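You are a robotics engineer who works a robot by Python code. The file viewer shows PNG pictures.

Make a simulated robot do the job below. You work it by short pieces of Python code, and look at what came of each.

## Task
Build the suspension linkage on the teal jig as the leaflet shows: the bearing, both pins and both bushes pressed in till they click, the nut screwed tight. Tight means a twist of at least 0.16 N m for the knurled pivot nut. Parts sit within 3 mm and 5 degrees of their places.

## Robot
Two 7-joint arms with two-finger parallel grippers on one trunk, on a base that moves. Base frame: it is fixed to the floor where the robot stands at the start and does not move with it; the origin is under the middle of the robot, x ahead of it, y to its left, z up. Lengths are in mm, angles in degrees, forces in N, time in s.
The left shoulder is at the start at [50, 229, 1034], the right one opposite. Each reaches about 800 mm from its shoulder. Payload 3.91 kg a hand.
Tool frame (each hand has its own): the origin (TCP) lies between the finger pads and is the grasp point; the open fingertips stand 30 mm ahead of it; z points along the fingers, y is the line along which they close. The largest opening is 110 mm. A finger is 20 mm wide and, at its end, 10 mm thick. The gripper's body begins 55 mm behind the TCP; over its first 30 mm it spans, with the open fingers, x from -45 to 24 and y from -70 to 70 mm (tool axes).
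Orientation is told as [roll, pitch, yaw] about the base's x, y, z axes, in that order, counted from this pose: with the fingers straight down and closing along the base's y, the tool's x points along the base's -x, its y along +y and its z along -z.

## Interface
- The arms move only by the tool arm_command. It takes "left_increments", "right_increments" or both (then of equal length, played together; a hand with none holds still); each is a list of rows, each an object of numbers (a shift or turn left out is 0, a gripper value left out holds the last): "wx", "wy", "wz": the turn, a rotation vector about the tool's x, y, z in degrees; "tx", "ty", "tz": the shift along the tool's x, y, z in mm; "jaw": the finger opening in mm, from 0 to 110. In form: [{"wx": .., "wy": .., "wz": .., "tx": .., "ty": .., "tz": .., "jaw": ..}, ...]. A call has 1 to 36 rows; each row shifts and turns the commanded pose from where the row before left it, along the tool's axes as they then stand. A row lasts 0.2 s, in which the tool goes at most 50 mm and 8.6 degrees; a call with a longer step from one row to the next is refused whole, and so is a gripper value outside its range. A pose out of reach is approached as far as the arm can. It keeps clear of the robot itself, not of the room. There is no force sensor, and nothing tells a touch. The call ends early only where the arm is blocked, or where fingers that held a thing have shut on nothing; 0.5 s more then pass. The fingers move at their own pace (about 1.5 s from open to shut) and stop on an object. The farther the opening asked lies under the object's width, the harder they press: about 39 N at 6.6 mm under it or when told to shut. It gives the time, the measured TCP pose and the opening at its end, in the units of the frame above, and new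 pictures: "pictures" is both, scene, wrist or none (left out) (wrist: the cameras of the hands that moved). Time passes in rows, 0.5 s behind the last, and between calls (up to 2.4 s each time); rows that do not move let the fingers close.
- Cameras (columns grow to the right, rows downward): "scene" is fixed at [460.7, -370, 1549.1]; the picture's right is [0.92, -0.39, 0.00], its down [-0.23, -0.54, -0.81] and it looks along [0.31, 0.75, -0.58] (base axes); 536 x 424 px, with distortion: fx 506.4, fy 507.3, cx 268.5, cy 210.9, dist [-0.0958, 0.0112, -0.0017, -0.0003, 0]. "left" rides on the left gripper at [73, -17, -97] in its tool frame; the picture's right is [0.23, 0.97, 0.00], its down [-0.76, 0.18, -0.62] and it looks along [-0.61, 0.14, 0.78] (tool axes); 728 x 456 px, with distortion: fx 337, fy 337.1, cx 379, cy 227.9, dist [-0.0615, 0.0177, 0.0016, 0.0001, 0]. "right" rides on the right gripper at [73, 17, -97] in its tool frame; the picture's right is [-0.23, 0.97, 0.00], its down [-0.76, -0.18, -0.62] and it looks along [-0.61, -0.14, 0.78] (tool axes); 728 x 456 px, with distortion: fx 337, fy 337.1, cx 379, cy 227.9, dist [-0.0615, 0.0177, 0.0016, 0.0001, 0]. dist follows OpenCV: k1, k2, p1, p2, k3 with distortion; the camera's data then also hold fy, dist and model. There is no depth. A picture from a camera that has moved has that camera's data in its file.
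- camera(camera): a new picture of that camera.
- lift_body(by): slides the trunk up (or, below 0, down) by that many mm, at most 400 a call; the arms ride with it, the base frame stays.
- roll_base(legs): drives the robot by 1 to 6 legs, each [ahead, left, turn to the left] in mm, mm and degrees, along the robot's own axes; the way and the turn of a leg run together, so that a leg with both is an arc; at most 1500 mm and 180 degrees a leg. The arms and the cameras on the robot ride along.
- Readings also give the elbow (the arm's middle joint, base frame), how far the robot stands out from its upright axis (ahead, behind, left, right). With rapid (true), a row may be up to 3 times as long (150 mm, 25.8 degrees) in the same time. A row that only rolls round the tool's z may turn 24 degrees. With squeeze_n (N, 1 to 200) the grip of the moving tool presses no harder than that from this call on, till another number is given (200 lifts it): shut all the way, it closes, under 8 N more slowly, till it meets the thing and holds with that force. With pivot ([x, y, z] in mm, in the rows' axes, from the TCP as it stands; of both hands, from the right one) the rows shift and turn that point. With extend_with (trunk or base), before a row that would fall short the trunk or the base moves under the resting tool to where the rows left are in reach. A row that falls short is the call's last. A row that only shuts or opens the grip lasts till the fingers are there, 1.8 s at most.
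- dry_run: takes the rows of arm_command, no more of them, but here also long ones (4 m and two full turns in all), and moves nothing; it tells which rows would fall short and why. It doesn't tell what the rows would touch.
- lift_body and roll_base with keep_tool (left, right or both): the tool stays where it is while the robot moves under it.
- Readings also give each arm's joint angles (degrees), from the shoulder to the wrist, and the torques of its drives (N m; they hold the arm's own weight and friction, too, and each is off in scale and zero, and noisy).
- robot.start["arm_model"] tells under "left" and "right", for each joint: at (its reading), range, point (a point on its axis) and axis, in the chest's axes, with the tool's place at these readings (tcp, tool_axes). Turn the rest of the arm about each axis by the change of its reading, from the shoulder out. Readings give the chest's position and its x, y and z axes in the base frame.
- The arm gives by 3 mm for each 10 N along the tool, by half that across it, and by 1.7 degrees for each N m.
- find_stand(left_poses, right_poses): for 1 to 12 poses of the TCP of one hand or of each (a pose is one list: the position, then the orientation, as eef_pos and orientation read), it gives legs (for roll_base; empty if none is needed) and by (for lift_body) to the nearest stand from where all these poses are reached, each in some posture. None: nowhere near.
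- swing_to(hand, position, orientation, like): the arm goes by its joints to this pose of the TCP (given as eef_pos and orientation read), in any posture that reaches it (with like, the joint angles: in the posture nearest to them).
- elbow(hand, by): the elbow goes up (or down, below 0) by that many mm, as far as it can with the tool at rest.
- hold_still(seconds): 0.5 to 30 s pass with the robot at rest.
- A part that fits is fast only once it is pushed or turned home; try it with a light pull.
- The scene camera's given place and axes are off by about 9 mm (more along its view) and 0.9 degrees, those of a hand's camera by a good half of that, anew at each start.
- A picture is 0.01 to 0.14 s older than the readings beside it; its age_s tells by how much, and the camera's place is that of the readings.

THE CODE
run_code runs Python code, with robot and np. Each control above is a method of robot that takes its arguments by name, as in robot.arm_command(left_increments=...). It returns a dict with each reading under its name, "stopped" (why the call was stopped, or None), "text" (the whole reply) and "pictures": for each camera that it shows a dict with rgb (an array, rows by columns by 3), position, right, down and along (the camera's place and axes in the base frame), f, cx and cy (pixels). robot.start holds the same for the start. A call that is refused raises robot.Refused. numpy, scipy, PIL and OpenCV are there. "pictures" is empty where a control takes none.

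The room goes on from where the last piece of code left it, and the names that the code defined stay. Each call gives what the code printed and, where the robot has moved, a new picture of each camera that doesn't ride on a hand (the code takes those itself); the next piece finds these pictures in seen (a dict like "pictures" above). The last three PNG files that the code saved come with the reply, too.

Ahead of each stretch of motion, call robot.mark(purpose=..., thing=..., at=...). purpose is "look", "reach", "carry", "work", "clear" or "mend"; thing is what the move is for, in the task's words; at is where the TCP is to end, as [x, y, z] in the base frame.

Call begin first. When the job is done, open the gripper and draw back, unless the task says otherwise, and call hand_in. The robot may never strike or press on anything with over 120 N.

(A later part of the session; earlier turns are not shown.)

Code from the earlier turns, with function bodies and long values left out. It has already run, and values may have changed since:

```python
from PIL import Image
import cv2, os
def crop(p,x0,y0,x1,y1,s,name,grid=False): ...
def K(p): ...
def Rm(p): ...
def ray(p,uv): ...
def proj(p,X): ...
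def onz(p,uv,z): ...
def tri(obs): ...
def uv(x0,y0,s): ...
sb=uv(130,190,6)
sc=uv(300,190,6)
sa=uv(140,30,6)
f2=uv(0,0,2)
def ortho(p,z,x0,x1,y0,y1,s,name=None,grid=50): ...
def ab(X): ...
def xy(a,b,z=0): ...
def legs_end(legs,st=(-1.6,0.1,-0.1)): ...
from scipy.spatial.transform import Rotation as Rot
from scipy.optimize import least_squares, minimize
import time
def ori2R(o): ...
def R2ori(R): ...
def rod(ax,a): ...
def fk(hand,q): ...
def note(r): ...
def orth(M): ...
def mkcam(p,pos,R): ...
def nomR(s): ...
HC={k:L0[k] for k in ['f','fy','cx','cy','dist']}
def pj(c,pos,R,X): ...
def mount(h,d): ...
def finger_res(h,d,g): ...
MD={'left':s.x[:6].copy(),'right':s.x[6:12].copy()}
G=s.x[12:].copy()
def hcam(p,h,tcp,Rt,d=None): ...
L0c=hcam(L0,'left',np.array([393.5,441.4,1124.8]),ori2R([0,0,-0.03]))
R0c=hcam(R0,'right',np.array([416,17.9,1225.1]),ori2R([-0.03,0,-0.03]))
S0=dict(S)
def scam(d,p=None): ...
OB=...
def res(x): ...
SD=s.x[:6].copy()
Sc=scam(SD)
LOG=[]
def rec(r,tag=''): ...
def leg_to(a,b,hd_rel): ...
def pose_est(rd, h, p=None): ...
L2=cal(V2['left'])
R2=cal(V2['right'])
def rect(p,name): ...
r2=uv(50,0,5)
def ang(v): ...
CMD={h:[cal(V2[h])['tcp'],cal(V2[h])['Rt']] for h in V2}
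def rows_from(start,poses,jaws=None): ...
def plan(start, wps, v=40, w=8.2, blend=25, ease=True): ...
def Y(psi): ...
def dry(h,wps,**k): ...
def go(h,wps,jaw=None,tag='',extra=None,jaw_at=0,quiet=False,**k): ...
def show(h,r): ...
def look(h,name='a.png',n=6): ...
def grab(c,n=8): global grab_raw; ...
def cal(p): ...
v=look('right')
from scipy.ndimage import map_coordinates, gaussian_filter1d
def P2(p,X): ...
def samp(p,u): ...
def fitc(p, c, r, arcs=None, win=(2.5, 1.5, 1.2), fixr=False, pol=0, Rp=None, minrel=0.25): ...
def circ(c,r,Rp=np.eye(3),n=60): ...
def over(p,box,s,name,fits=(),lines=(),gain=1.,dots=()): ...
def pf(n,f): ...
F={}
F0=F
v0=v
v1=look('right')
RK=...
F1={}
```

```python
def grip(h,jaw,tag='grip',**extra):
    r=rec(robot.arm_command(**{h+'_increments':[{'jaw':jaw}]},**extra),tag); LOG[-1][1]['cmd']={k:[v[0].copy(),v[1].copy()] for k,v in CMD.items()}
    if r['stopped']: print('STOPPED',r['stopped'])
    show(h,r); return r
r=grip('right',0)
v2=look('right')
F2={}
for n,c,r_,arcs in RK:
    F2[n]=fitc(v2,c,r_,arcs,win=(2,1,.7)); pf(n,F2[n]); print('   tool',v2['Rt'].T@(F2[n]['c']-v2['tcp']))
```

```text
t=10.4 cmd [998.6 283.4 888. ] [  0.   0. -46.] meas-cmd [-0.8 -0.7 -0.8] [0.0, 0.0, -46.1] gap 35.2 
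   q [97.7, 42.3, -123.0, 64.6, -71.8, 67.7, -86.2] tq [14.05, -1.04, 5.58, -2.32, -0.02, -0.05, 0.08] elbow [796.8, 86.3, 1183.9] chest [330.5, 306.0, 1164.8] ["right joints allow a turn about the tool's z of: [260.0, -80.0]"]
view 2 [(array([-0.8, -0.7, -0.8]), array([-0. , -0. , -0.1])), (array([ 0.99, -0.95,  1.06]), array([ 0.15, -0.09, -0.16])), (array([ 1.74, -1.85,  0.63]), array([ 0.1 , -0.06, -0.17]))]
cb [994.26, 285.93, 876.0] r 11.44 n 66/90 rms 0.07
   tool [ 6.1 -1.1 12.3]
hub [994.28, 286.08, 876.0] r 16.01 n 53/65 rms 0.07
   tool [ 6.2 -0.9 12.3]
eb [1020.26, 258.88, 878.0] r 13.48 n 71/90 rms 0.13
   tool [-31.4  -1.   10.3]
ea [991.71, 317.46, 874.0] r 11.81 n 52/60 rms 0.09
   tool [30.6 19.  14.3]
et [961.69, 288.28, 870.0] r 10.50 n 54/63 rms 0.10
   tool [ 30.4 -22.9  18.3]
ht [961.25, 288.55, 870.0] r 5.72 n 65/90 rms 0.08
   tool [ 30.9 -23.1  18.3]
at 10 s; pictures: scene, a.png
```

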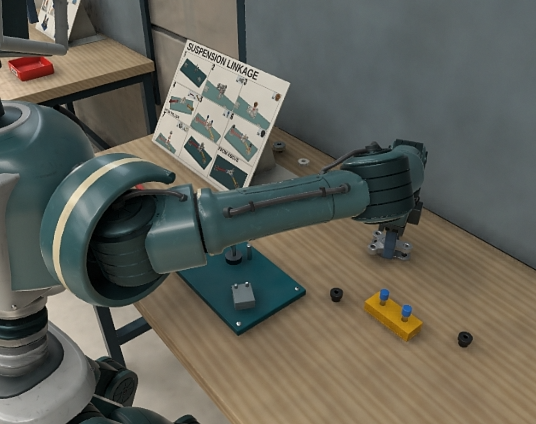

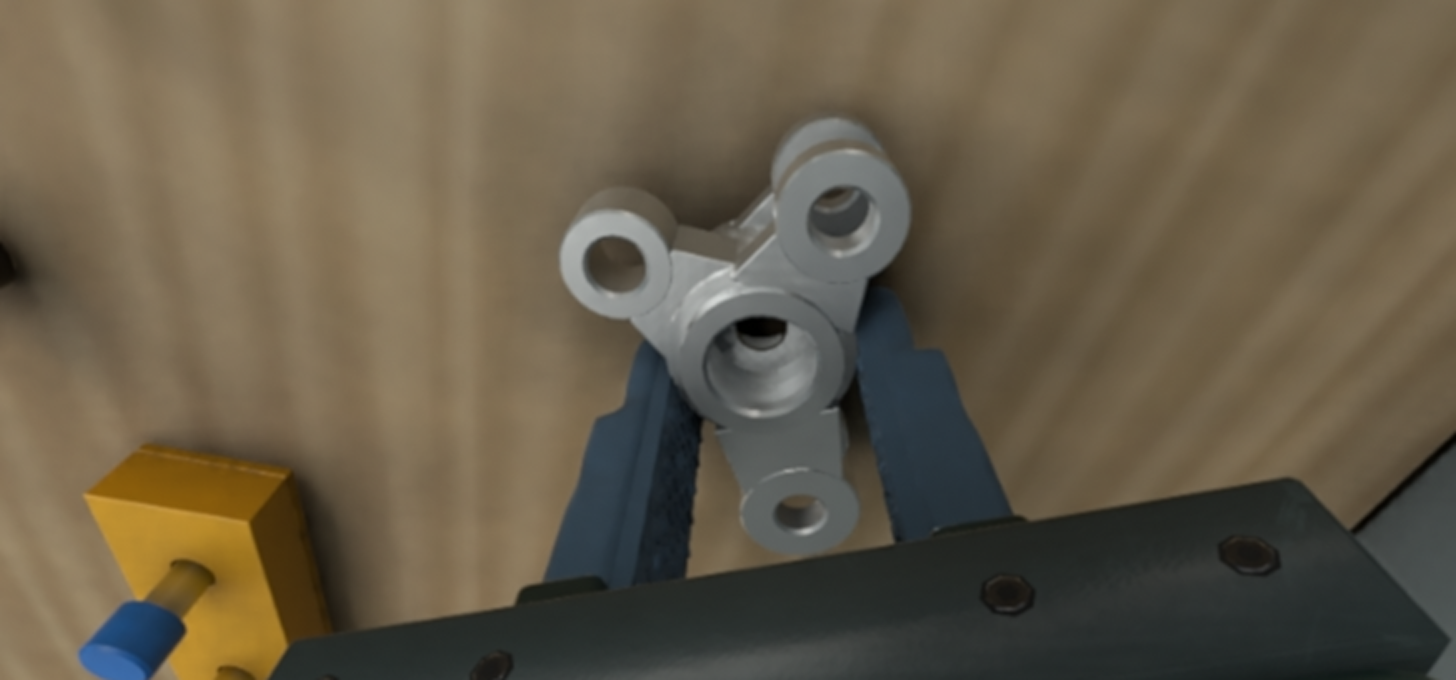

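```python
robot.mark(purpose='carry',thing='rocker',at=[688,383,912])
wps=[([998.6,283.4,935],Y(-46)),([900,345,1005],Y(-120)),([718,415,1005],Y(-239.8))]
try:
    r=go('right',wps,v=32,w=14)
except robot.Refused as e:
    print('refused',e); r=go('right',wps,v=32,w=8.2)
v3=look('right')
```

```text
refused row 3 steps farther than a row can; nothing moved
t=16.2 cmd [ 718.  415. 1005.] [  0.    0.  120.2] meas-cmd [-0.2  0.6 -0.5] [0.1, -0.1, 119.9] gap 35.0 
   q [129.2, 25.1, -129.3, 114.9, -62.5, 60.1, 160.5] tq [10.93, 0.24, 5.54, -3.17, -0.03, 0.06, 0.01] elbow [750.0, 150.8, 1334.3] chest [330.5, 306.0, 1164.8] ["right joints allow a turn about the tool's z of: [20.0, -340.0]"]
view 3 [(array([-0.2,  0.6, -0.5]), array([ 0.04,  0.14, -0.3 ])), (array([-0.27, -0.78,  0.22]), array([ 0.02,  0.03, -0.24])), (array([-0.81, -1.26,  0.92]), array([-0.02,  0.13, -0.21]))]
at 16 s; pictures: scene, a.png
```

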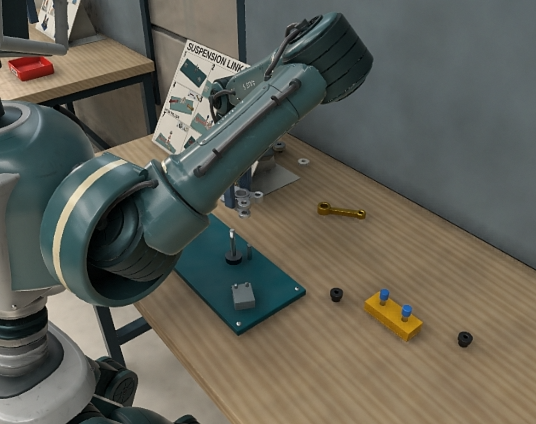

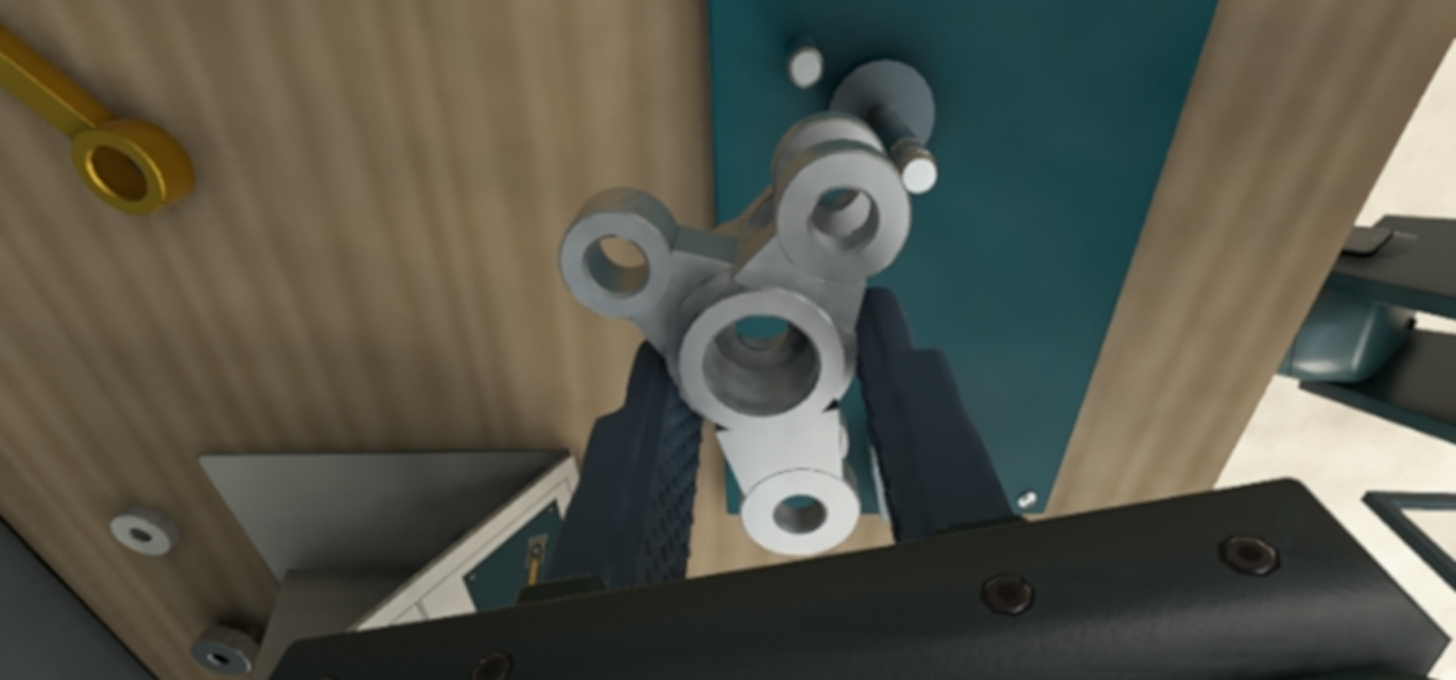

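```python
F3={}
def init(p,u,z): return onz(p,u,z)
for n,u,z,r_,arcs in [('stud',f2(920,175),934,4.5,None),('post',f2(805,67),896,4,None),('boss',f2(883,110),872,15,[(170,385)]),('gold_big',f2(117,172),863,13,[(10,160)]),('washer',f2(141,535),852,14,None),('nut',f2(222,658),865,16,None)]:
    F3[n]=fitc(v3,onz(v3,u,z),r_,arcs,win=(2,1.2,1)); pf(n,F3[n])
over(v3,(380,10,490,120),9,'a.png',[F3[k] for k in ['stud','post','boss']])
over(v3,(40,215,200,345),7,'b.png',[F3[k] for k in ['washer','nut']],gain=1.5)
crop(v3,320,130,460,285,7,'c.png',True)
```

```text
stud [689.39, 378.8, 934.0] r 4.16 n 90/90 rms 0.09
post [720.22, 368.65, 896.0] r 4.22 n 69/90 rms 0.10
boss [690.0, 378.49, 872.0] r 17.23 n 50/54 rms 0.07
gold_big [942.48, 471.0, 863.0] r 13.70 n 34/38 rms 0.16
washer [995.95, 687.07, 852.0] r 15.06 n 90/90 rms 0.16
nut [963.44, 775.85, 865.0] r 17.57 n 87/90 rms 0.26
at 16 s; pictures: a.png, b.png, c.png
```

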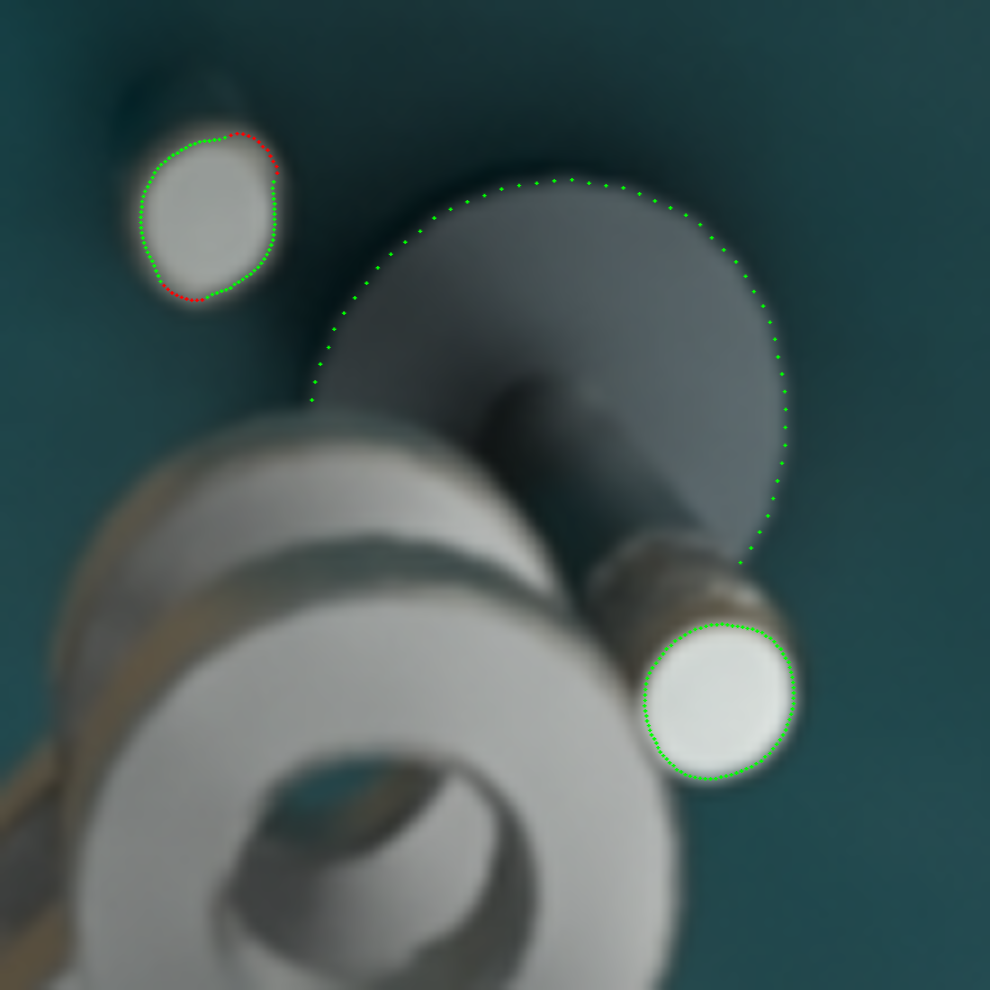

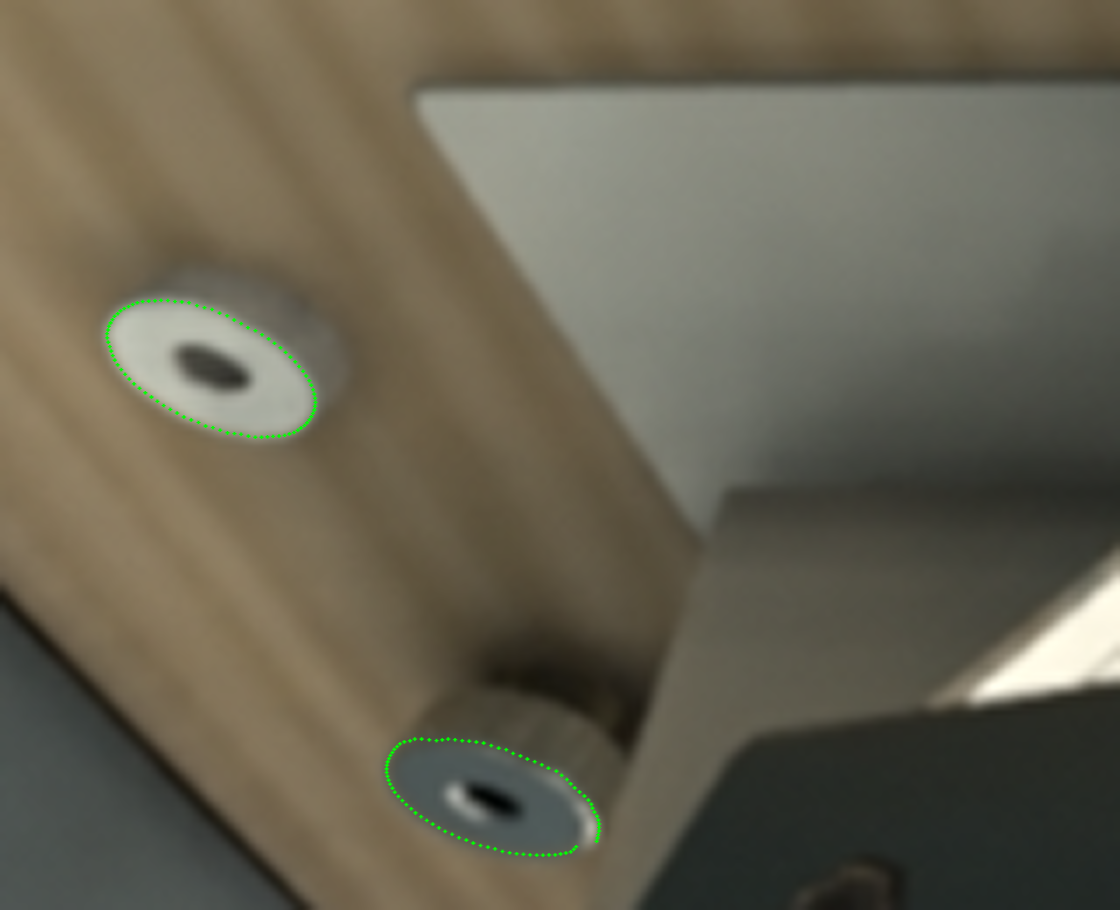

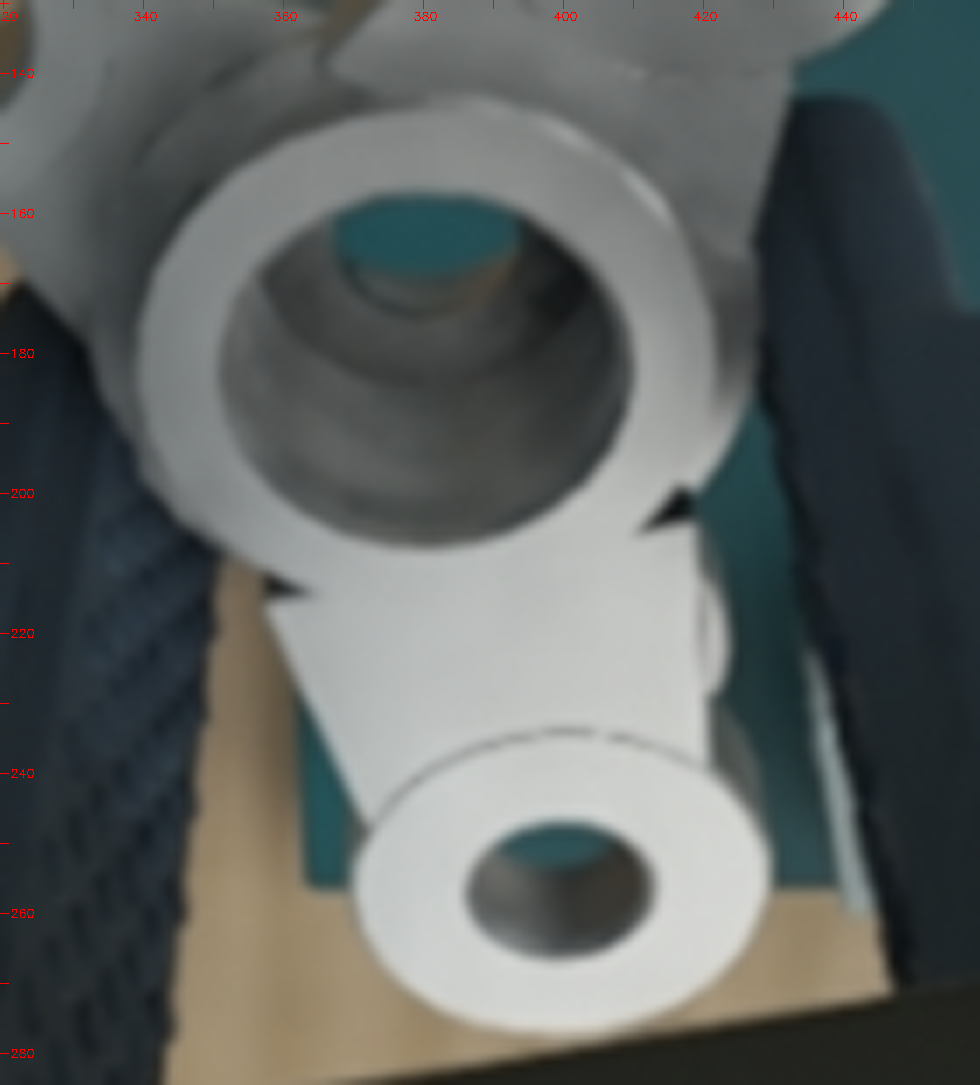

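```python
for n,p,h,t,o in [('L0',L0c,'left',[393.5,441.4,1124.8],[0,0,-.03]),('R0',R0c,'right',[416,17.9,1225.1],[-.03,0,-.03])]:
    p['hand']=h;p['tcp']=np.array(t);p['Rt']=ori2R(o)
BV={'L0':L0c,'R0':R0c,'L2':L2,'R2':R2,'v0':v0,'v1':v1,'v3':v3}
OBS=[]  # view, point, uv, sigma, ratio
def ob(v,n,u,s=.5,ratio=None): 
    OBS[:]=[o for o in OBS if not(o[0]==v and o[1]==n)]; OBS.append((v,n,np.array(u,float),s,ratio))
def obf(v,n,f,s=.25,r=True): ob(v,n,f['uv'],s,f['r']/(BV[v]['position'][2]-f['c'][2]) if r else None)
nm={id(L0c):'L0',id(R0c):'R0'}
for n,o in OB.items():
    n={'studtop':'stud','stoptop':'post'}.get(n,n)
    for c,u in o: ob(c if isinstance(c,str) else nm[id(c)],n,u,.6)
for n,u,u2 in [('hub',sc(525,301),r2(803,824)),('ea',sc(466,257),r2(890,840)),('eb',sc(637,331),r2(733,869)),('ht',sc(436,336),r2(819,748)),('gold_big',sc(143,93),r2(1289,813)),('gold_small',sc(366,134),r2(1142,918)),('bush1',sc(219,609),r2(588,341)),('bush2',sc(992,879),r2(110,614)),('pin1',sc(508,610),r2(366,496)),('pin2',sc(643,707),r2(222,499)),('scrFR',sb(1001,591),r2(719,182)),('cFR',sb(1057,597),r2(698,224))]:
    ob('S',n,u,.6);ob('R2',n,u2,.6)
ob('R2','stud',r2(1077,42));ob('R2','post',r2(1066,132));ob('R2','scrFL',f2(786.5,71));ob('R2','cFL',f2(801,86.5),.7)
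ob('S','cNR',sb(650,848),.6);ob('S','scrNR',sb(651,802),.6)
for n,o in dict(lfBR=[('S',sa(603,1056)),('L2',f2(106,98)),('R2',f2(758,178))],lfBL=[('S',sa(70,660)),('L2',f2(662,333)),('R2',f2(1231,185))],lfTR=[('S',sa(903,320)),('R2',f2(758,511))],lfbase=[('S',sa(962,886)),('v3',(40+410/7-.5,215+92/7-.5))]).items():
    for c,u in o: ob(c,n,u,.8)
ob('S','washer',sa(982,787),.4);ob('S','nut',sa(835,685),.5)
for n in ['eb','ea','et','ht']: obf('v0',n,F0[n],.3);obf('v1',n,F1[n],.3)
obf('v1','hub',F1['hub'],.3,False); obf('v0','hub',F0['hub'],.7,False)
ob('v0','bush1',f2(164,179),.6);ob('v0','pin1',f2(291,463),1);ob('v0','pin2',f2(317,565),1);ob('v1','pin1',f2(115,664),1)
for n,u0,u1,us,ur in [('hNL',f2(268,346),f2(84,497),sc(386,671),r2(462,408)),('hFL',f2(387,366),f2(248,521),None,r2(505,531))]:
    ob('v0',n,u0,.7);ob('v1',n,u1,.7);ob('R2',n,ur,.7)
    if us: ob('S',n,us,.7)
for n,s_ in [('stud',.2),('post',.4),('boss',.25),('gold_big',.7),('washer',.3),('nut',.4)]: obf('v3',n,F3[n],s_,n in('stud','boss'))
ob('v3','cFL',(320+305/7-.5,130+889/7-.5),.5);ob('v3','cNL',f2(1046,513),.6);ob('v3','scrNL',f2(1026,498.5),.7)
SAMEZ=[['cNL','cFL','cFR','cNR'],['scrNL','scrFL','scrFR','scrNR'],['pegL1','pegL2'],['pegR1','pegR2'],['bush1','bush2'],['pin1','pin2'],['hub','ea','eb'],['et','ht'],['hNL','hFL']]
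SAMEXY=[['stud','boss'],['et','ht']]
PT={};PR={};VD={}
def ba(verbose=True):
    global SD,Sc,G
    vs=list(BV); ns=sorted({o[1] for o in OBS}); rs=sorted({o[1] for o in OBS if o[4]})
    iv={v:25+6*i for i,v in enumerate(vs)}; ip={n:25+6*len(vs)+3*i for i,n in enumerate(ns)}; ir={n:25+6*len(vs)+3*len(ns)+i for i,n in enumerate(rs)}
    for n in ns:
        if n not in PT:
            o=[(Sc if v=='S' else BV[v],u) for v,m,u,_,_ in OBS if m==n]
            PT[n]=tri(o)[0] if len(o)>1 else onz(*o[0],860)
    x0=np.r_[MD['left'],MD['right'],G,SD,np.concatenate([VD.get(v,np.zeros(6)) for v in vs]),np.concatenate([PT[n] for n in ns]),[PR.get(n,10) for n in rs]]
    grp={v:[o for o in OBS if o[0]==v] for v in vs+['S']}
    grp={v:(np.array([[ip[o[1]]+k for k in range(3)] for o in g]),np.array([o[2] for o in g]),np.array([o[3] for o in g])[:,None],g) for v,g in grp.items() if g}
    def vpose(x,v):
        d=x[iv[v]:iv[v]+6]; return BV[v]['tcp']+d[:3],cv2.Rodrigues(np.radians(d[3:]))[0]@BV[v]['Rt']
    def res(x,lab=None):
        g=x[12:19]; M={'left':mount('left',x[:6]),'right':mount('right',x[6:12])}
        r=[finger_res('left',x[:6],g),finger_res('right',x[6:12],g),x[:3]/3.5,x[3:6]/.4,x[6:9]/3.5,x[9:12]/.4,[(g[0]-10)/1,(g[1]-30)/.5,(g[2]-55)/.3],x[19:22]/7,x[22:25]/.6]
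        for v,(I,U,s_,gl) in grp.items():
            if v=='S': c=S0; pos=S0['position']+x[19:22]; R=cv2.Rodrigues(np.radians(x[22:25]))[0]@RS0
            else:
                c=HC; t,Rt=vpose(x,v); m=M[BV[v]['hand']]; pos=t+Rt@m[0]; R=Rt@m[1]
                r.append(x[iv[v]:iv[v]+6]/np.array([.6,.6,.6,.09,.09,.09]))
            e=(pj(c,pos,R,x[I])-U)/s_; n2=np.linalg.norm(e,axis=1,keepdims=True); r.append((e/(1+(n2/2.5)**2)**.25).ravel())
            if lab is not None: lab+=[(v,o[1],np.round(ee,1).tolist()) for o,ee in zip(gl,e) if np.abs(ee).max()>2.2]
            r.append([(x[ir[o[1]]]/(pos[2]-x[ip[o[1]]+2])-o[4])*300/(o[3]*.8) for o in gl if o[4]])
        for gz in SAMEZ: r.append([(x[ip[a]+2]-x[ip[gz[0]]+2])/.2 for a in gz[1:] if a in ip])
        for gz in SAMEXY:
            for a in gz[1:]: r.append((x[ip[a]:ip[a]+2]-x[ip[gz[0]]:ip[gz[0]]+2])/.05)
        return np.concatenate(r)
    so=least_squares(res,x0,method='lm',max_nfev=len(x0)*8); x=so.x; sd=np.sqrt(np.diag(np.linalg.pinv(so.jac.T@so.jac)))
    MD['left']=x[:6];MD['right']=x[6:12];G=x[12:19];SD=x[19:25];Sc=scam(SD)
    for v in vs: VD[v]=x[iv[v]:iv[v]+6]
    for n in ns: PT[n]=x[ip[n]:ip[n]+3]
    for n in rs: PR[n]=x[ir[n]]
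    lab=[];res(x,lab)
    with np.printoptions(precision=2):
        print('rms',np.sqrt(np.mean(so.fun**2)),'outl',lab); print('L',x[:6],sd[:6]);print('R',x[6:12],sd[6:12]);print(G,SD)
        for n in ns:
            if verbose is True or n in verbose: print(n,PT[n],sd[ip[n]:ip[n]+3],round(PR.get(n,0),2))
        for v in vs[-3:]: print(v,VD[v])
def adj(v):
    p=BV[v]; d=VD.get(v,np.zeros(6)); t=p['tcp']+d[:3]; R=cv2.Rodrigues(np.radians(d[3:]))[0]@p['Rt']
    q=hcam(p,p['hand'],t,R); q['tcp']=t;q['Rt']=R; return q
RS0=orth(Rm(S0))
t0=time.time(); ba(); print(time.time()-t0)
for v in ['v0','v1','v3']:
    q=adj(v); print(v,np.round(q['tcp']-q['cmd'][0],2).tolist(),np.round(Rot.from_matrix(q['Rt']@q['cmd'][1].T).as_rotvec(degrees=True),2).tolist())
```

```text
rms 0.4937636956855015 outl []
L [-3.56 -1.3  -1.2   0.4  -0.24  0.07] [0.36 0.22 0.71 0.06 0.1  0.08]
R [-0.27 -2.5  -5.33 -0.11  0.18  0.21] [0.37 0.17 0.71 0.05 0.08 0.06]
[  9.49  30.07  55.39  22.93 -63.25  45.71  25.05] [  3.05  12.76 -12.19  -0.27   0.38   0.08]
bearing [473.83 710.53 870.35] [1.47 3.01 3.34] 0
boss [690.56 377.09 873.59] [0.47 0.42 1.2 ] 17.17
bush1 [833.06 210.87 868.2 ] [0.65 0.7  1.1 ] 0
bush2 [983.47  29.04 868.17] [1.14 1.15 1.12] 0
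cFL [690.66 569.29 861.27] [0.66 0.8  1.14] 0
cFR [787.92 244.67 861.29] [0.89 0.93 1.14] 0
cNL [537.41 523.56 861.3 ] [0.79 0.78 1.13] 0
cNR [635.49 198.39 861.3 ] [1.33 1.61 1.15] 0
ea [990.51 319.42 879.84] [0.51 0.44 1.18] 11.29
eb [1019.72  260.46  879.96] [0.62 0.65 1.17] 13.44
et [961.51 290.65 873.78] [0.43 0.55 1.31] 10.24
gold_big [940.06 467.46 867.17] [1.41 0.99 1.95] 0
gold_small [1009.21  416.24  861.01] [1.59 1.2  2.15] 0
hFL [905.84 179.95 869.7 ] [0.55 0.89 1.09] 0
hNL [868.   167.49 869.67] [0.61 0.87 1.08] 0
ht [961.48 290.67 873.62] [0.43 0.55 1.3 ] 5.55
hub [993.41 288.43 879.89] [0.52 0.54 1.17] 0
lfBL [645.62 960.16 855.13] [1.34 1.92 2.77] 0
lfBR [771.36 559.77 850.81] [1.26 1.1  2.04] 0
lfTR [ 914.78  603.66 1113.21] [2.04 1.5  2.26] 0
lfbase [951.61 613.38 853.47] [6.24 8.5  7.72] 0
nut [962.33 770.87 867.68] [10.99 21.86 12.38] 0
pegL1 [617.62 489.51 887.75] [1.22 1.01 1.53] 0
pegL2 [636.41 499.51 887.76] [1.27 1.06 1.53] 0
pegR1 [661.79 281.33 887.51] [1.08 0.91 1.36] 0
pegR2 [681.96 277.52 887.52] [1.12 0.93 1.36] 0
pin1 [893.53 150.52 899.13] [0.58 0.89 1.  ] 0
pin2 [908.21 102.26 899.13] [0.72 0.97 1.  ] 0
post [720.8  367.15 898.48] [0.48 0.45 1.31] 0
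scrFL [682.33 555.34 862.71] [0.81 0.77 1.17] 0
scrFR [772.61 252.31 862.7 ] [0.9  0.93 1.16] 0
scrNL [552.48 516.7  862.69] [0.79 0.78 1.16] 0
scrNR [641.32 213.41 862.69] [1.33 1.64 1.17] 0
stud [690.56 377.09 937.07] [0.46 0.42 1.01] 4.1
washer [994.92 683.28 854.33] [5.06 7.21 5.39] 0
v0 [-0.25 -0.03 -0.13 -0.01 -0.01  0.03]
v1 [ 0.09  0.26 -0.11  0.02  0.02 -0.02]
v3 [ 0.33 -0.72 -0.25 -0.02  0.01 -0.01]
3.059739828109741
v0 [-0.56, -1.37, 0.44] [0.11, 0.15, -0.07]
v1 [0.56, -1.15, 0.04] [-0.05, -0.31, -0.22]
v3 [-0.1, -1.2, -0.03] [-0.01, 0.11, -0.26]
at 16 s; pictures: none, as the robot has not moved
```

```python
def toolcam(p):
    pos,R=mount(p['hand'],MD[p['hand']]); return mkcam(p,pos,R)
q1=adj('v1'); t3=toolcam(v3); IH={}
for n,r_,arcs in [('hub',11.1,None),('eb',13.4,[(60,300)]),('ea',11.3,[(-60,130)]),('ht',5.55,None),('et',10.24,[(-170,-50)])]:
    c=q1['Rt'].T@(PT[n]-q1['tcp']); f=fitc(t3,c+[0,-.5,0],r_,arcs,win=(1,.7,.6),fixr=n=='et'); IH[n]=f['c']; print(np.round(c,2).tolist(),end=' '); pf(n,f)
OFF={'right':np.array([0,-1.25,0.1]),'left':np.zeros(3)}; OFFY={'right':-0.2,'left':0}
d=Y(0)@(IH['ht']-IH['hub']); psi=ang(PT['post']-PT['stud'])-ang(d); print(psi,np.hypot(*d[:2]))
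T=PT['stud']-Y(psi)@IH['hub']-OFF['right']; T[2]=979; print(T); psiR=psi-OFFY['right']
r=go('right',[(T+[3,3,7],Y(psiR)),(T,Y(psiR))],v=18,blend=8)
v4=look('right')
```

```text
[8.47, 0.09, 8.11] hub [8.75, -0.36, 8.11] r 11.13 n 86/90 rms 0.08
[-29.93, -0.26, 8.22] eb [-30.12, -0.61, 8.22] r 13.18 n 53/60 rms 0.10
[32.86, 19.44, 8.12] ea [33.1, 19.43, 8.12] r 10.90 n 37/48 rms 0.11
[32.2, -21.43, 14.21] ht [32.56, -21.37, 14.21] r 5.65 n 56/90 rms 0.09
[32.17, -21.42, 14.05] et [31.88, -21.54, 14.05] r 10.24 n 27/30 rms 0.10
120.39592349984339 31.75827219918871
[685.8 385.7 979. ]
t=17.2 cmd [685.8 385.7 979. ] [  0.    0.  120.6] meas-cmd [ 1.8 -0.4  0.8] [-0.1, -0.1, 120.6] gap 35.0 
   q [130.1, 26.1, -132.4, 124.7, -68.4, 54.3, 168.1] tq [9.97, -0.85, 5.02, -2.58, -0.03, -0.01, 0.02] elbow [746.1, 145.6, 1339.0] chest [330.6, 306.0, 1164.9] ["right joints allow a turn about the tool's z of: [10.0, -340.0]"]
view 4 [(array([ 1.78, -0.4 ,  0.8 ]), array([ 0.14, -0.04,  0.  ])), (array([1.06, 0.03, 0.75]), array([ 0.18, -0.04, -0.11])), (array([0.02, 0.36, 1.19]), array([ 0.18, -0.1 , -0.01]))]
at 17 s; pictures: scene, a.png
```

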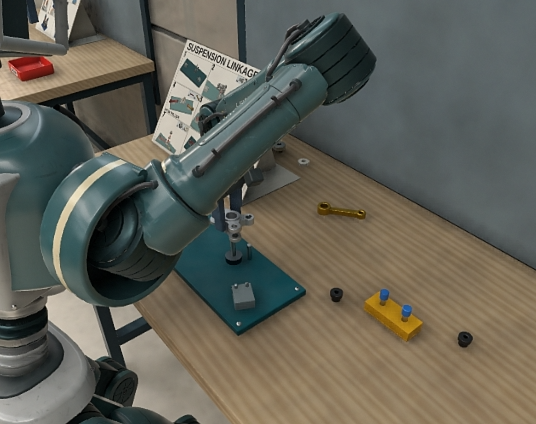

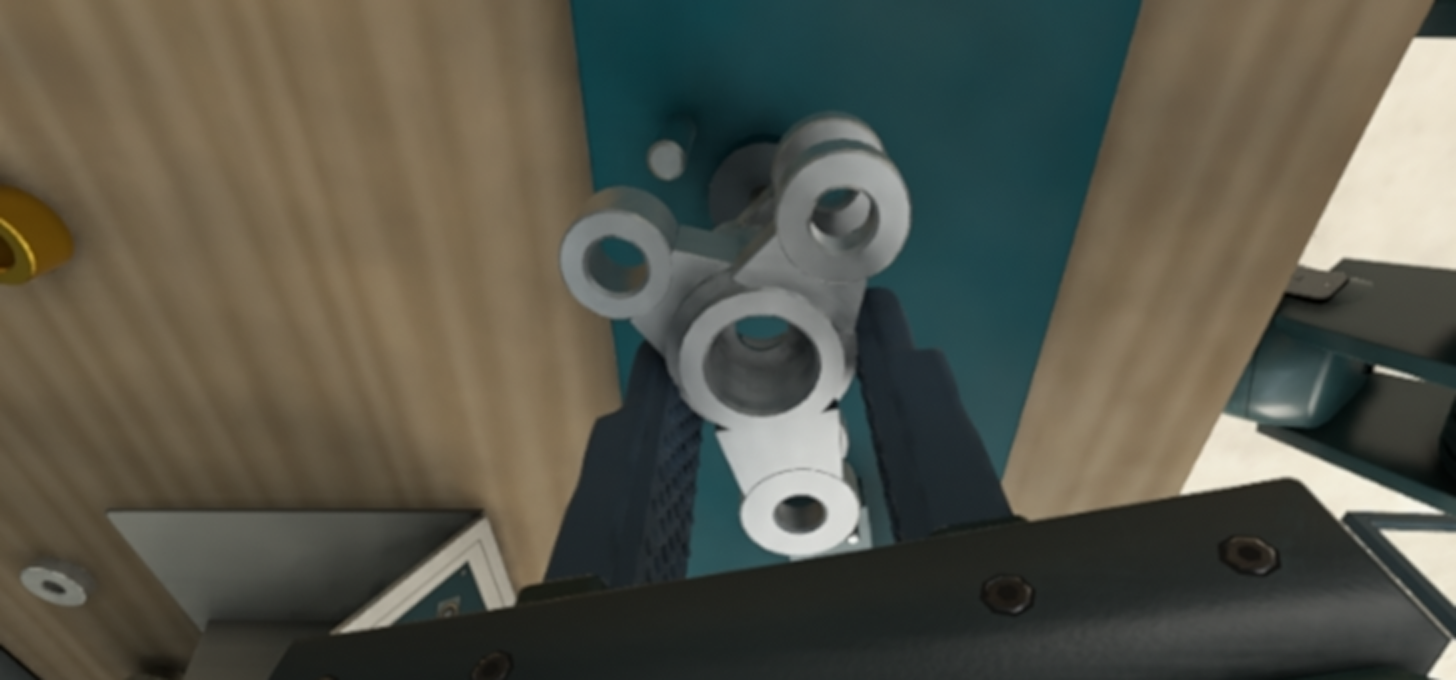

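```python
def fitl(p,Pa,Pb,t0=0,t1=1,n=30,win=4):
    ts=np.linspace(t0,t1,n); X=Pa+ts[:,None]*(Pb-Pa); u=P2(p,X); d=P2(p,X+1e-3*(Pb-Pa))-u; d/=np.linalg.norm(d,axis=1,keepdims=True); nn=np.stack([-d[:,1],d[:,0]],1)
    s=np.arange(-win-2,win+2.01,.1); U=u[:,None]+nn[:,None]*s[None,:,None]
    m=np.linalg.norm(gaussian_filter1d(samp(p,U),6,axis=1,order=1,mode='nearest'),axis=2)[:,20:-20]; k=m.argmax(1); o=s[20:-20][k]
    ok=(u[:,0]>4)&(u[:,1]>4)&(u[:,0]<723)&(k>0)&(k<m.shape[1]-1)
    tn=np.linspace(-1,1,n); so=least_squares(lambda x:(x[0]+x[1]*tn-o)[ok],[np.median(o[ok]),0],loss='cauchy',f_scale=.3)
    idx=np.where(ok)[0][np.abs(so.fun)<.6]; out=[u[i]+nn[i]*(so.x[0]+so.x[1]*tn[i]) for i in (idx[1],idx[-2])]
    return dict(pts=out,e=(u+nn*o[:,None])[ok],inl=np.abs(so.fun)<.6,off=so.x)
def und(u): return cv2.undistortPointsIter(np.array([[u]],float),K(HC),np.array(HC['dist']),None,None,(3,50,1e-9))[0,0]
def pnp(p,pts=(),lines=(),sp=.7,sr=.1):
    # refine one view's tool pose against known points (X,uv,sigma) and lines (Pa,Pb,uv,sigma)
    m=mount(p['hand'],MD[p['hand']]); Ln=[(a,b,np.r_[und(u),1],s) for a,b,u,s in lines]
    def ps(x): return p['tcp']+x[:3],cv2.Rodrigues(np.radians(x[3:]))[0]@p['Rt']
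    def res(x):
        t,Rt=ps(x);pos=t+Rt@m[0];R=Rt@m[1]; r=[x[:3]/sp,x[3:]/sr]
        for X,u,s in pts: r.append((pj(HC,pos,R,X)[0]-u)/s)
        for a,b,w,s in Ln:
            l=np.cross((a-pos)@R,(b-pos)@R); r.append([l@w/np.hypot(l[0],l[1])*337/s])
        return np.concatenate(r)
    so=least_squares(res,np.zeros(6),loss='soft_l1',f_scale=2); t,R=ps(so.x)
    q=hcam(p,p['hand'],t,R);q['tcp']=t;q['Rt']=R
    with np.printoptions(precision=2): print('pnp d',so.x,'sd',np.sqrt(np.diag(np.linalg.inv(so.jac.T@so.jac))),'res',np.round(so.fun[6:],1),'true-cmd',t-p['cmd'][0],Rot.from_matrix(R@p['cmd'][1].T).as_rotvec(degrees=True))
    return q
F4={}
F4['post']=fitc(v4,PT['post'],4.1,win=(1.8,1,.7));F4['boss']=fitc(v4,PT['boss'],17.17,[(-55,45)],fixr=True);F4['washer']=fitc(v4,PT['washer'],15,win=(3,2,1.5))
for n in F4: pf(n,F4[n]); print('   ',F4[n]['c']-PT[n])
LL={}
for vn,q,tf,tn in [('v3',adj('v3'),(.42,.62),(.5,.99)),('v4',v4,(.3,.46),(.36,.78))]:
    LL[vn]=[fitl(q,PT['cFR'],PT['cFL'],*tf),fitl(q,PT['cNR'],PT['cNL'],*tn)]; print(vn,[np.round(l['off'],2).tolist() for l in LL[vn]])
over(v4,(270,0,590,250),4,'a.png',list(F4.values())+LL['v4'],gain=1.4)
q4=pnp(v4,[(PT[n],F4[n]['uv'],.35) for n in F4],[(PT['cFR'],PT['cFL'],u,.6) for u in LL['v4'][0]['pts']]+[(PT['cNR'],PT['cNL'],u,.6) for u in LL['v4'][1]['pts']])
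print('hub err',q4['tcp']+q4['Rt']@(IH['hub']+[0,0,30])-PT['stud'],'tail',q4['tcp']+q4['Rt']@IH['ht']-PT['post'])
S1=scam(SD,grab('scene',6)); over(S1,(205,185,275,275),10,'b.png',lines=[[PT['boss'],PT['stud']+[0,0,35]]])
```

```text
post [720.43, 367.41, 898.48] r 4.81 n 72/90 rms 0.12
    [-0.4  0.3  0. ]
boss [690.46, 377.86, 873.59] r 17.17 n 25/25 rms 0.11
    [-0.1  0.8  0. ]
washer [996.19, 685.93, 854.33] r 15.54 n 90/90 rms 0.32
    [1.3 2.7 0. ]
v3 [[-0.1, 0.62], [0.08, 0.42]]
v4 [[-0.52, 0.21], [-0.3, 0.35]]
pnp d [ 0.4  -0.22 -0.26 -0.11  0.05  0.01] sd [0.19 0.2  0.36 0.09 0.08 0.05] res [-0.5  0.9  1.5 -0.9  0.  -0.7 -0.8 -0.3 -0.5  0.6] true-cmd [ 1.35 -0.22  0.65] [ 0.05 -0.02 -0.03]
hub err [1.4 1.1 4.5] tail [ 1.3  1.2 67. ]
at 17 s; pictures: a.png, b.png
```

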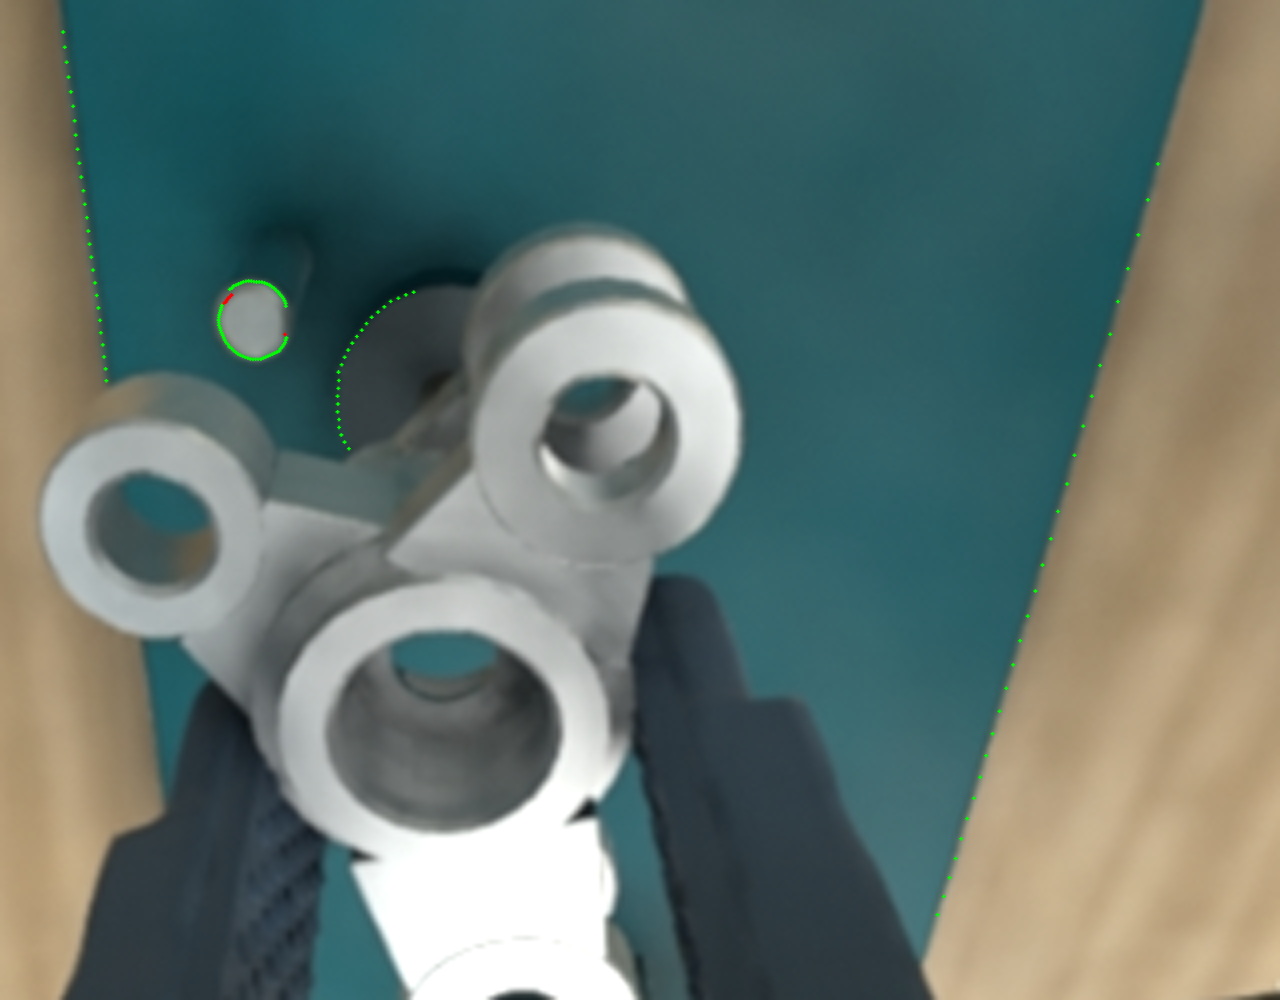

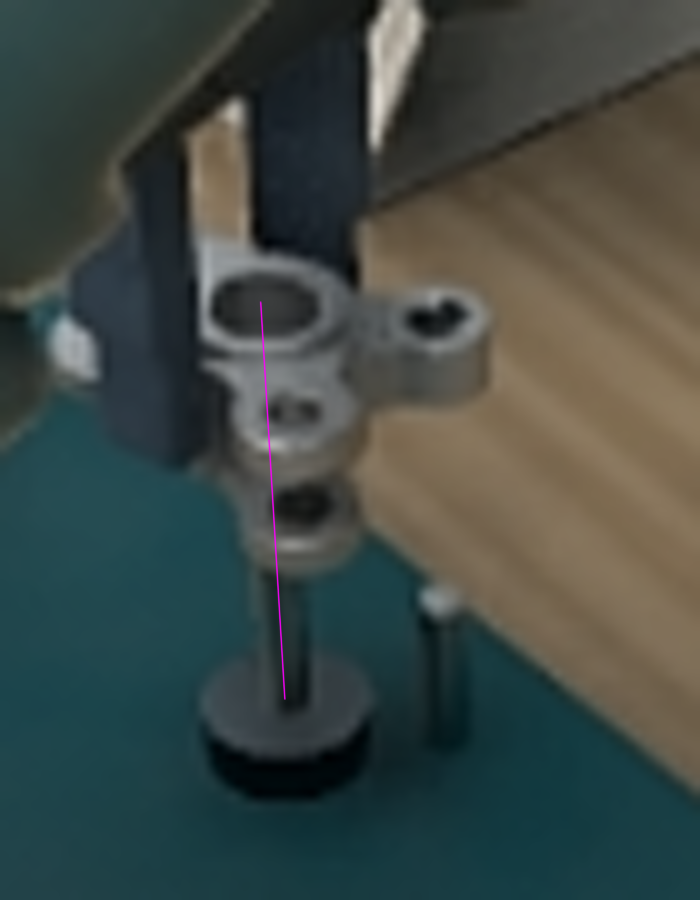

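```python
T=CMD['right'][0]+[-1.3,-1.0,0]
r=go('right',[(T+[0,0,-2],Y(psiR)),(T+[0,0,-13],Y(psiR))],v=3.5,blend=1)
v5=look('right')
def jigpose(v,tf,tn,feats):
    Fq={n:fitc(v,PT[n],*a,**k) for n,(a,k) in feats.items()}; ls=[]; LLq=[]
    for (a,b),t in [(('cFR','cFL'),tf),(('cNR','cNL'),tn)]:
        if t: l=fitl(v,PT[a],PT[b],*t); LLq.append(l); ls+=[(PT[a],PT[b],u,.6) for u in l['pts']]
    over(v,(0,0,728,340),2,'a.png',list(Fq.values())+LLq)
    return pnp(v,[(PT[n],Fq[n]['uv'],.35) for n in Fq],ls)
q5=jigpose(v5,(.3,.46),(.4,.75),dict(post=((4.5,),dict(win=(1.8,1,.7))),boss=((17.17,[(-55,30)]),dict(fixr=True)),washer=((15,),dict(win=(3,2,1.5)))))
print('hub err',q5['tcp']+q5['Rt']@(IH['hub']+[0,0,30])-PT['stud'],'tail',q5['tcp']+q5['Rt']@IH['ht']-PT['post'])
over(q5,(320,110,440,220),8,'b.png',lines=[circ(PT['stud'],4.1)])
```

```text
t=18.5 cmd [684.5 384.7 966. ] [  0.    0.  120.6] meas-cmd [-0.9 -0.4  0.6] [0.0, -0.1, 120.6] gap 35.0 
   q [128.8, 25.4, -133.5, 125.3, -70.6, 52.5, 169.7] tq [10.06, -0.73, 4.71, -2.57, -0.13, -0.08, 0.08] elbow [751.1, 148.9, 1334.7] chest [330.5, 306.0, 1164.9] ["right joints allow a turn about the tool's z of: [10.0, -340.0]"]
view 5 [(array([-0.92, -0.4 ,  0.6 ]), array([0.09, 0.05, 0.  ])), (array([-0.28, -0.66,  1.16]), array([ 0.21,  0.04, -0.04])), (array([ 0.27, -1.09,  1.93]), array([0.07, 0.11, 0.14]))]
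pnp d [ 0.37 -0.11 -0.37 -0.15  0.02 -0.03] sd [0.18 0.29 0.35 0.1  0.08 0.05] res [-0.4  2.7  1.8 -3.1 -0.1 -0.9 -0.9 -0.5 -0.7  0.4] true-cmd [ 0.06 -0.83  0.86] [-0.02  0.08  0.01]
hub err [-1.3 -0.6 -8.3] tail [-1.3 -0.4 54.1]
at 19 s; pictures: scene, a.png, b.png
```

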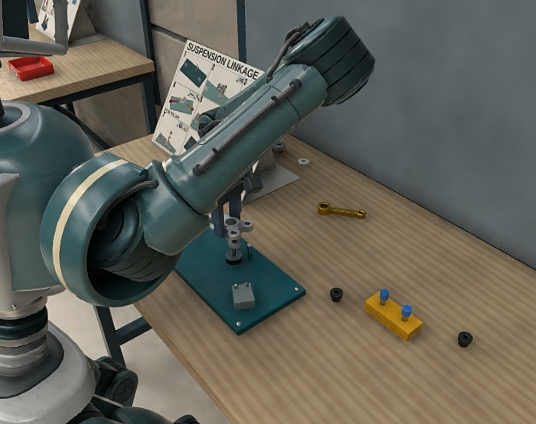

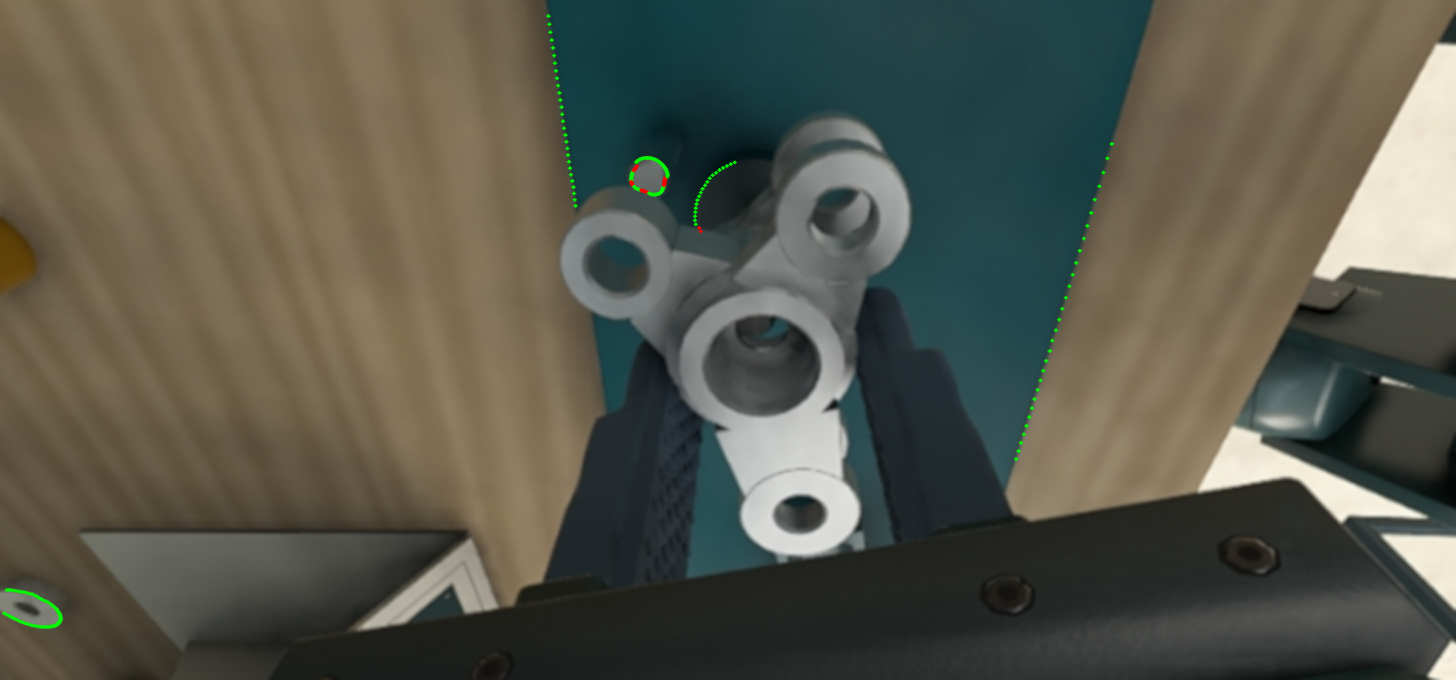

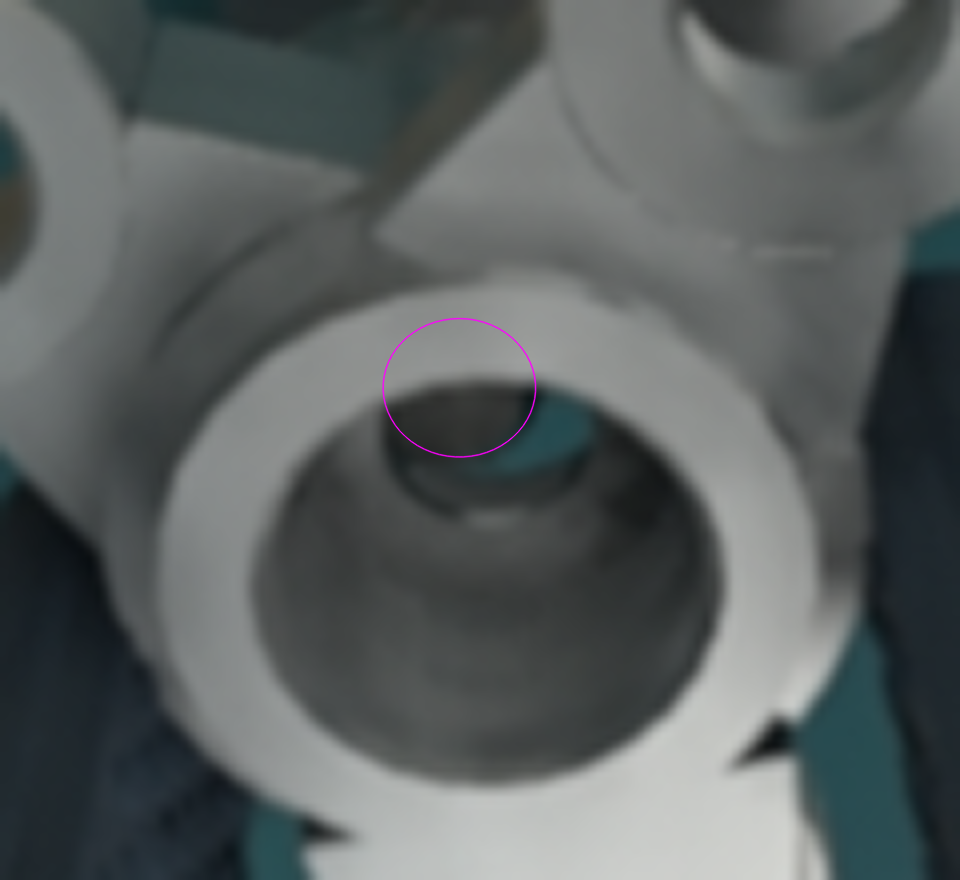

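```python
v6=look('right',None)
print(np.abs(v6['avg']-v5['avg']).mean(), v6['raw'],v5['raw'])
q6=jigpose(v6,(.3,.46),(.4,.75),dict(post=((4.5,),dict(win=(1.8,1,.7))),boss=((17.17,[(-55,30)]),dict(fixr=True)),washer=((15,),dict(win=(3,2,1.5)))))
print('hub err',q6['tcp']+q6['Rt']@(IH['hub']+[0,0,30])-PT['stud'])
hubw=q6['tcp']+q6['Rt']@IH['hub']
over(q6,(350,140,410,190),16,'b.png',lines=[circ(PT['stud'],4.1),circ(hubw-[0,0,16],5.4)],gain=2)
```

```text
view 6 [(array([-0.92, -0.4 ,  0.6 ]), array([0.09, 0.05, 0.  ])), (array([-0.28, -0.66,  1.16]), array([ 0.21,  0.04, -0.04])), (array([ 0.27, -1.09,  1.93]), array([0.07, 0.11, 0.14]))]
0.6935952 {'position': array([ 708. ,  311.9, 1064.6]), 'right': array([-1. , -0.3,  0. ]), 'down': array([-0.2,  0.7,  0.6]), 'along': array([-0.2,  0.6, -0.8])} {'position': array([ 708. ,  311.9, 1064.6]), 'right': array([-1. , -0.3,  0. ]), 'down': array([-0.2,  0.7,  0.6]), 'along': array([-0.2,  0.6, -0.8])}
pnp d [ 0.37 -0.12 -0.37 -0.14  0.02 -0.03] sd [0.18 0.28 0.35 0.1  0.08 0.05] res [-0.3  2.7  1.8 -3.  -0.1 -0.9 -0.9 -0.4 -0.8  0.5] true-cmd [ 0.06 -0.83  0.86] [-0.02  0.08  0.  ]
hub err [-1.3 -0.6 -8.3]
at 19 s; pictures: a.png, b.png
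```

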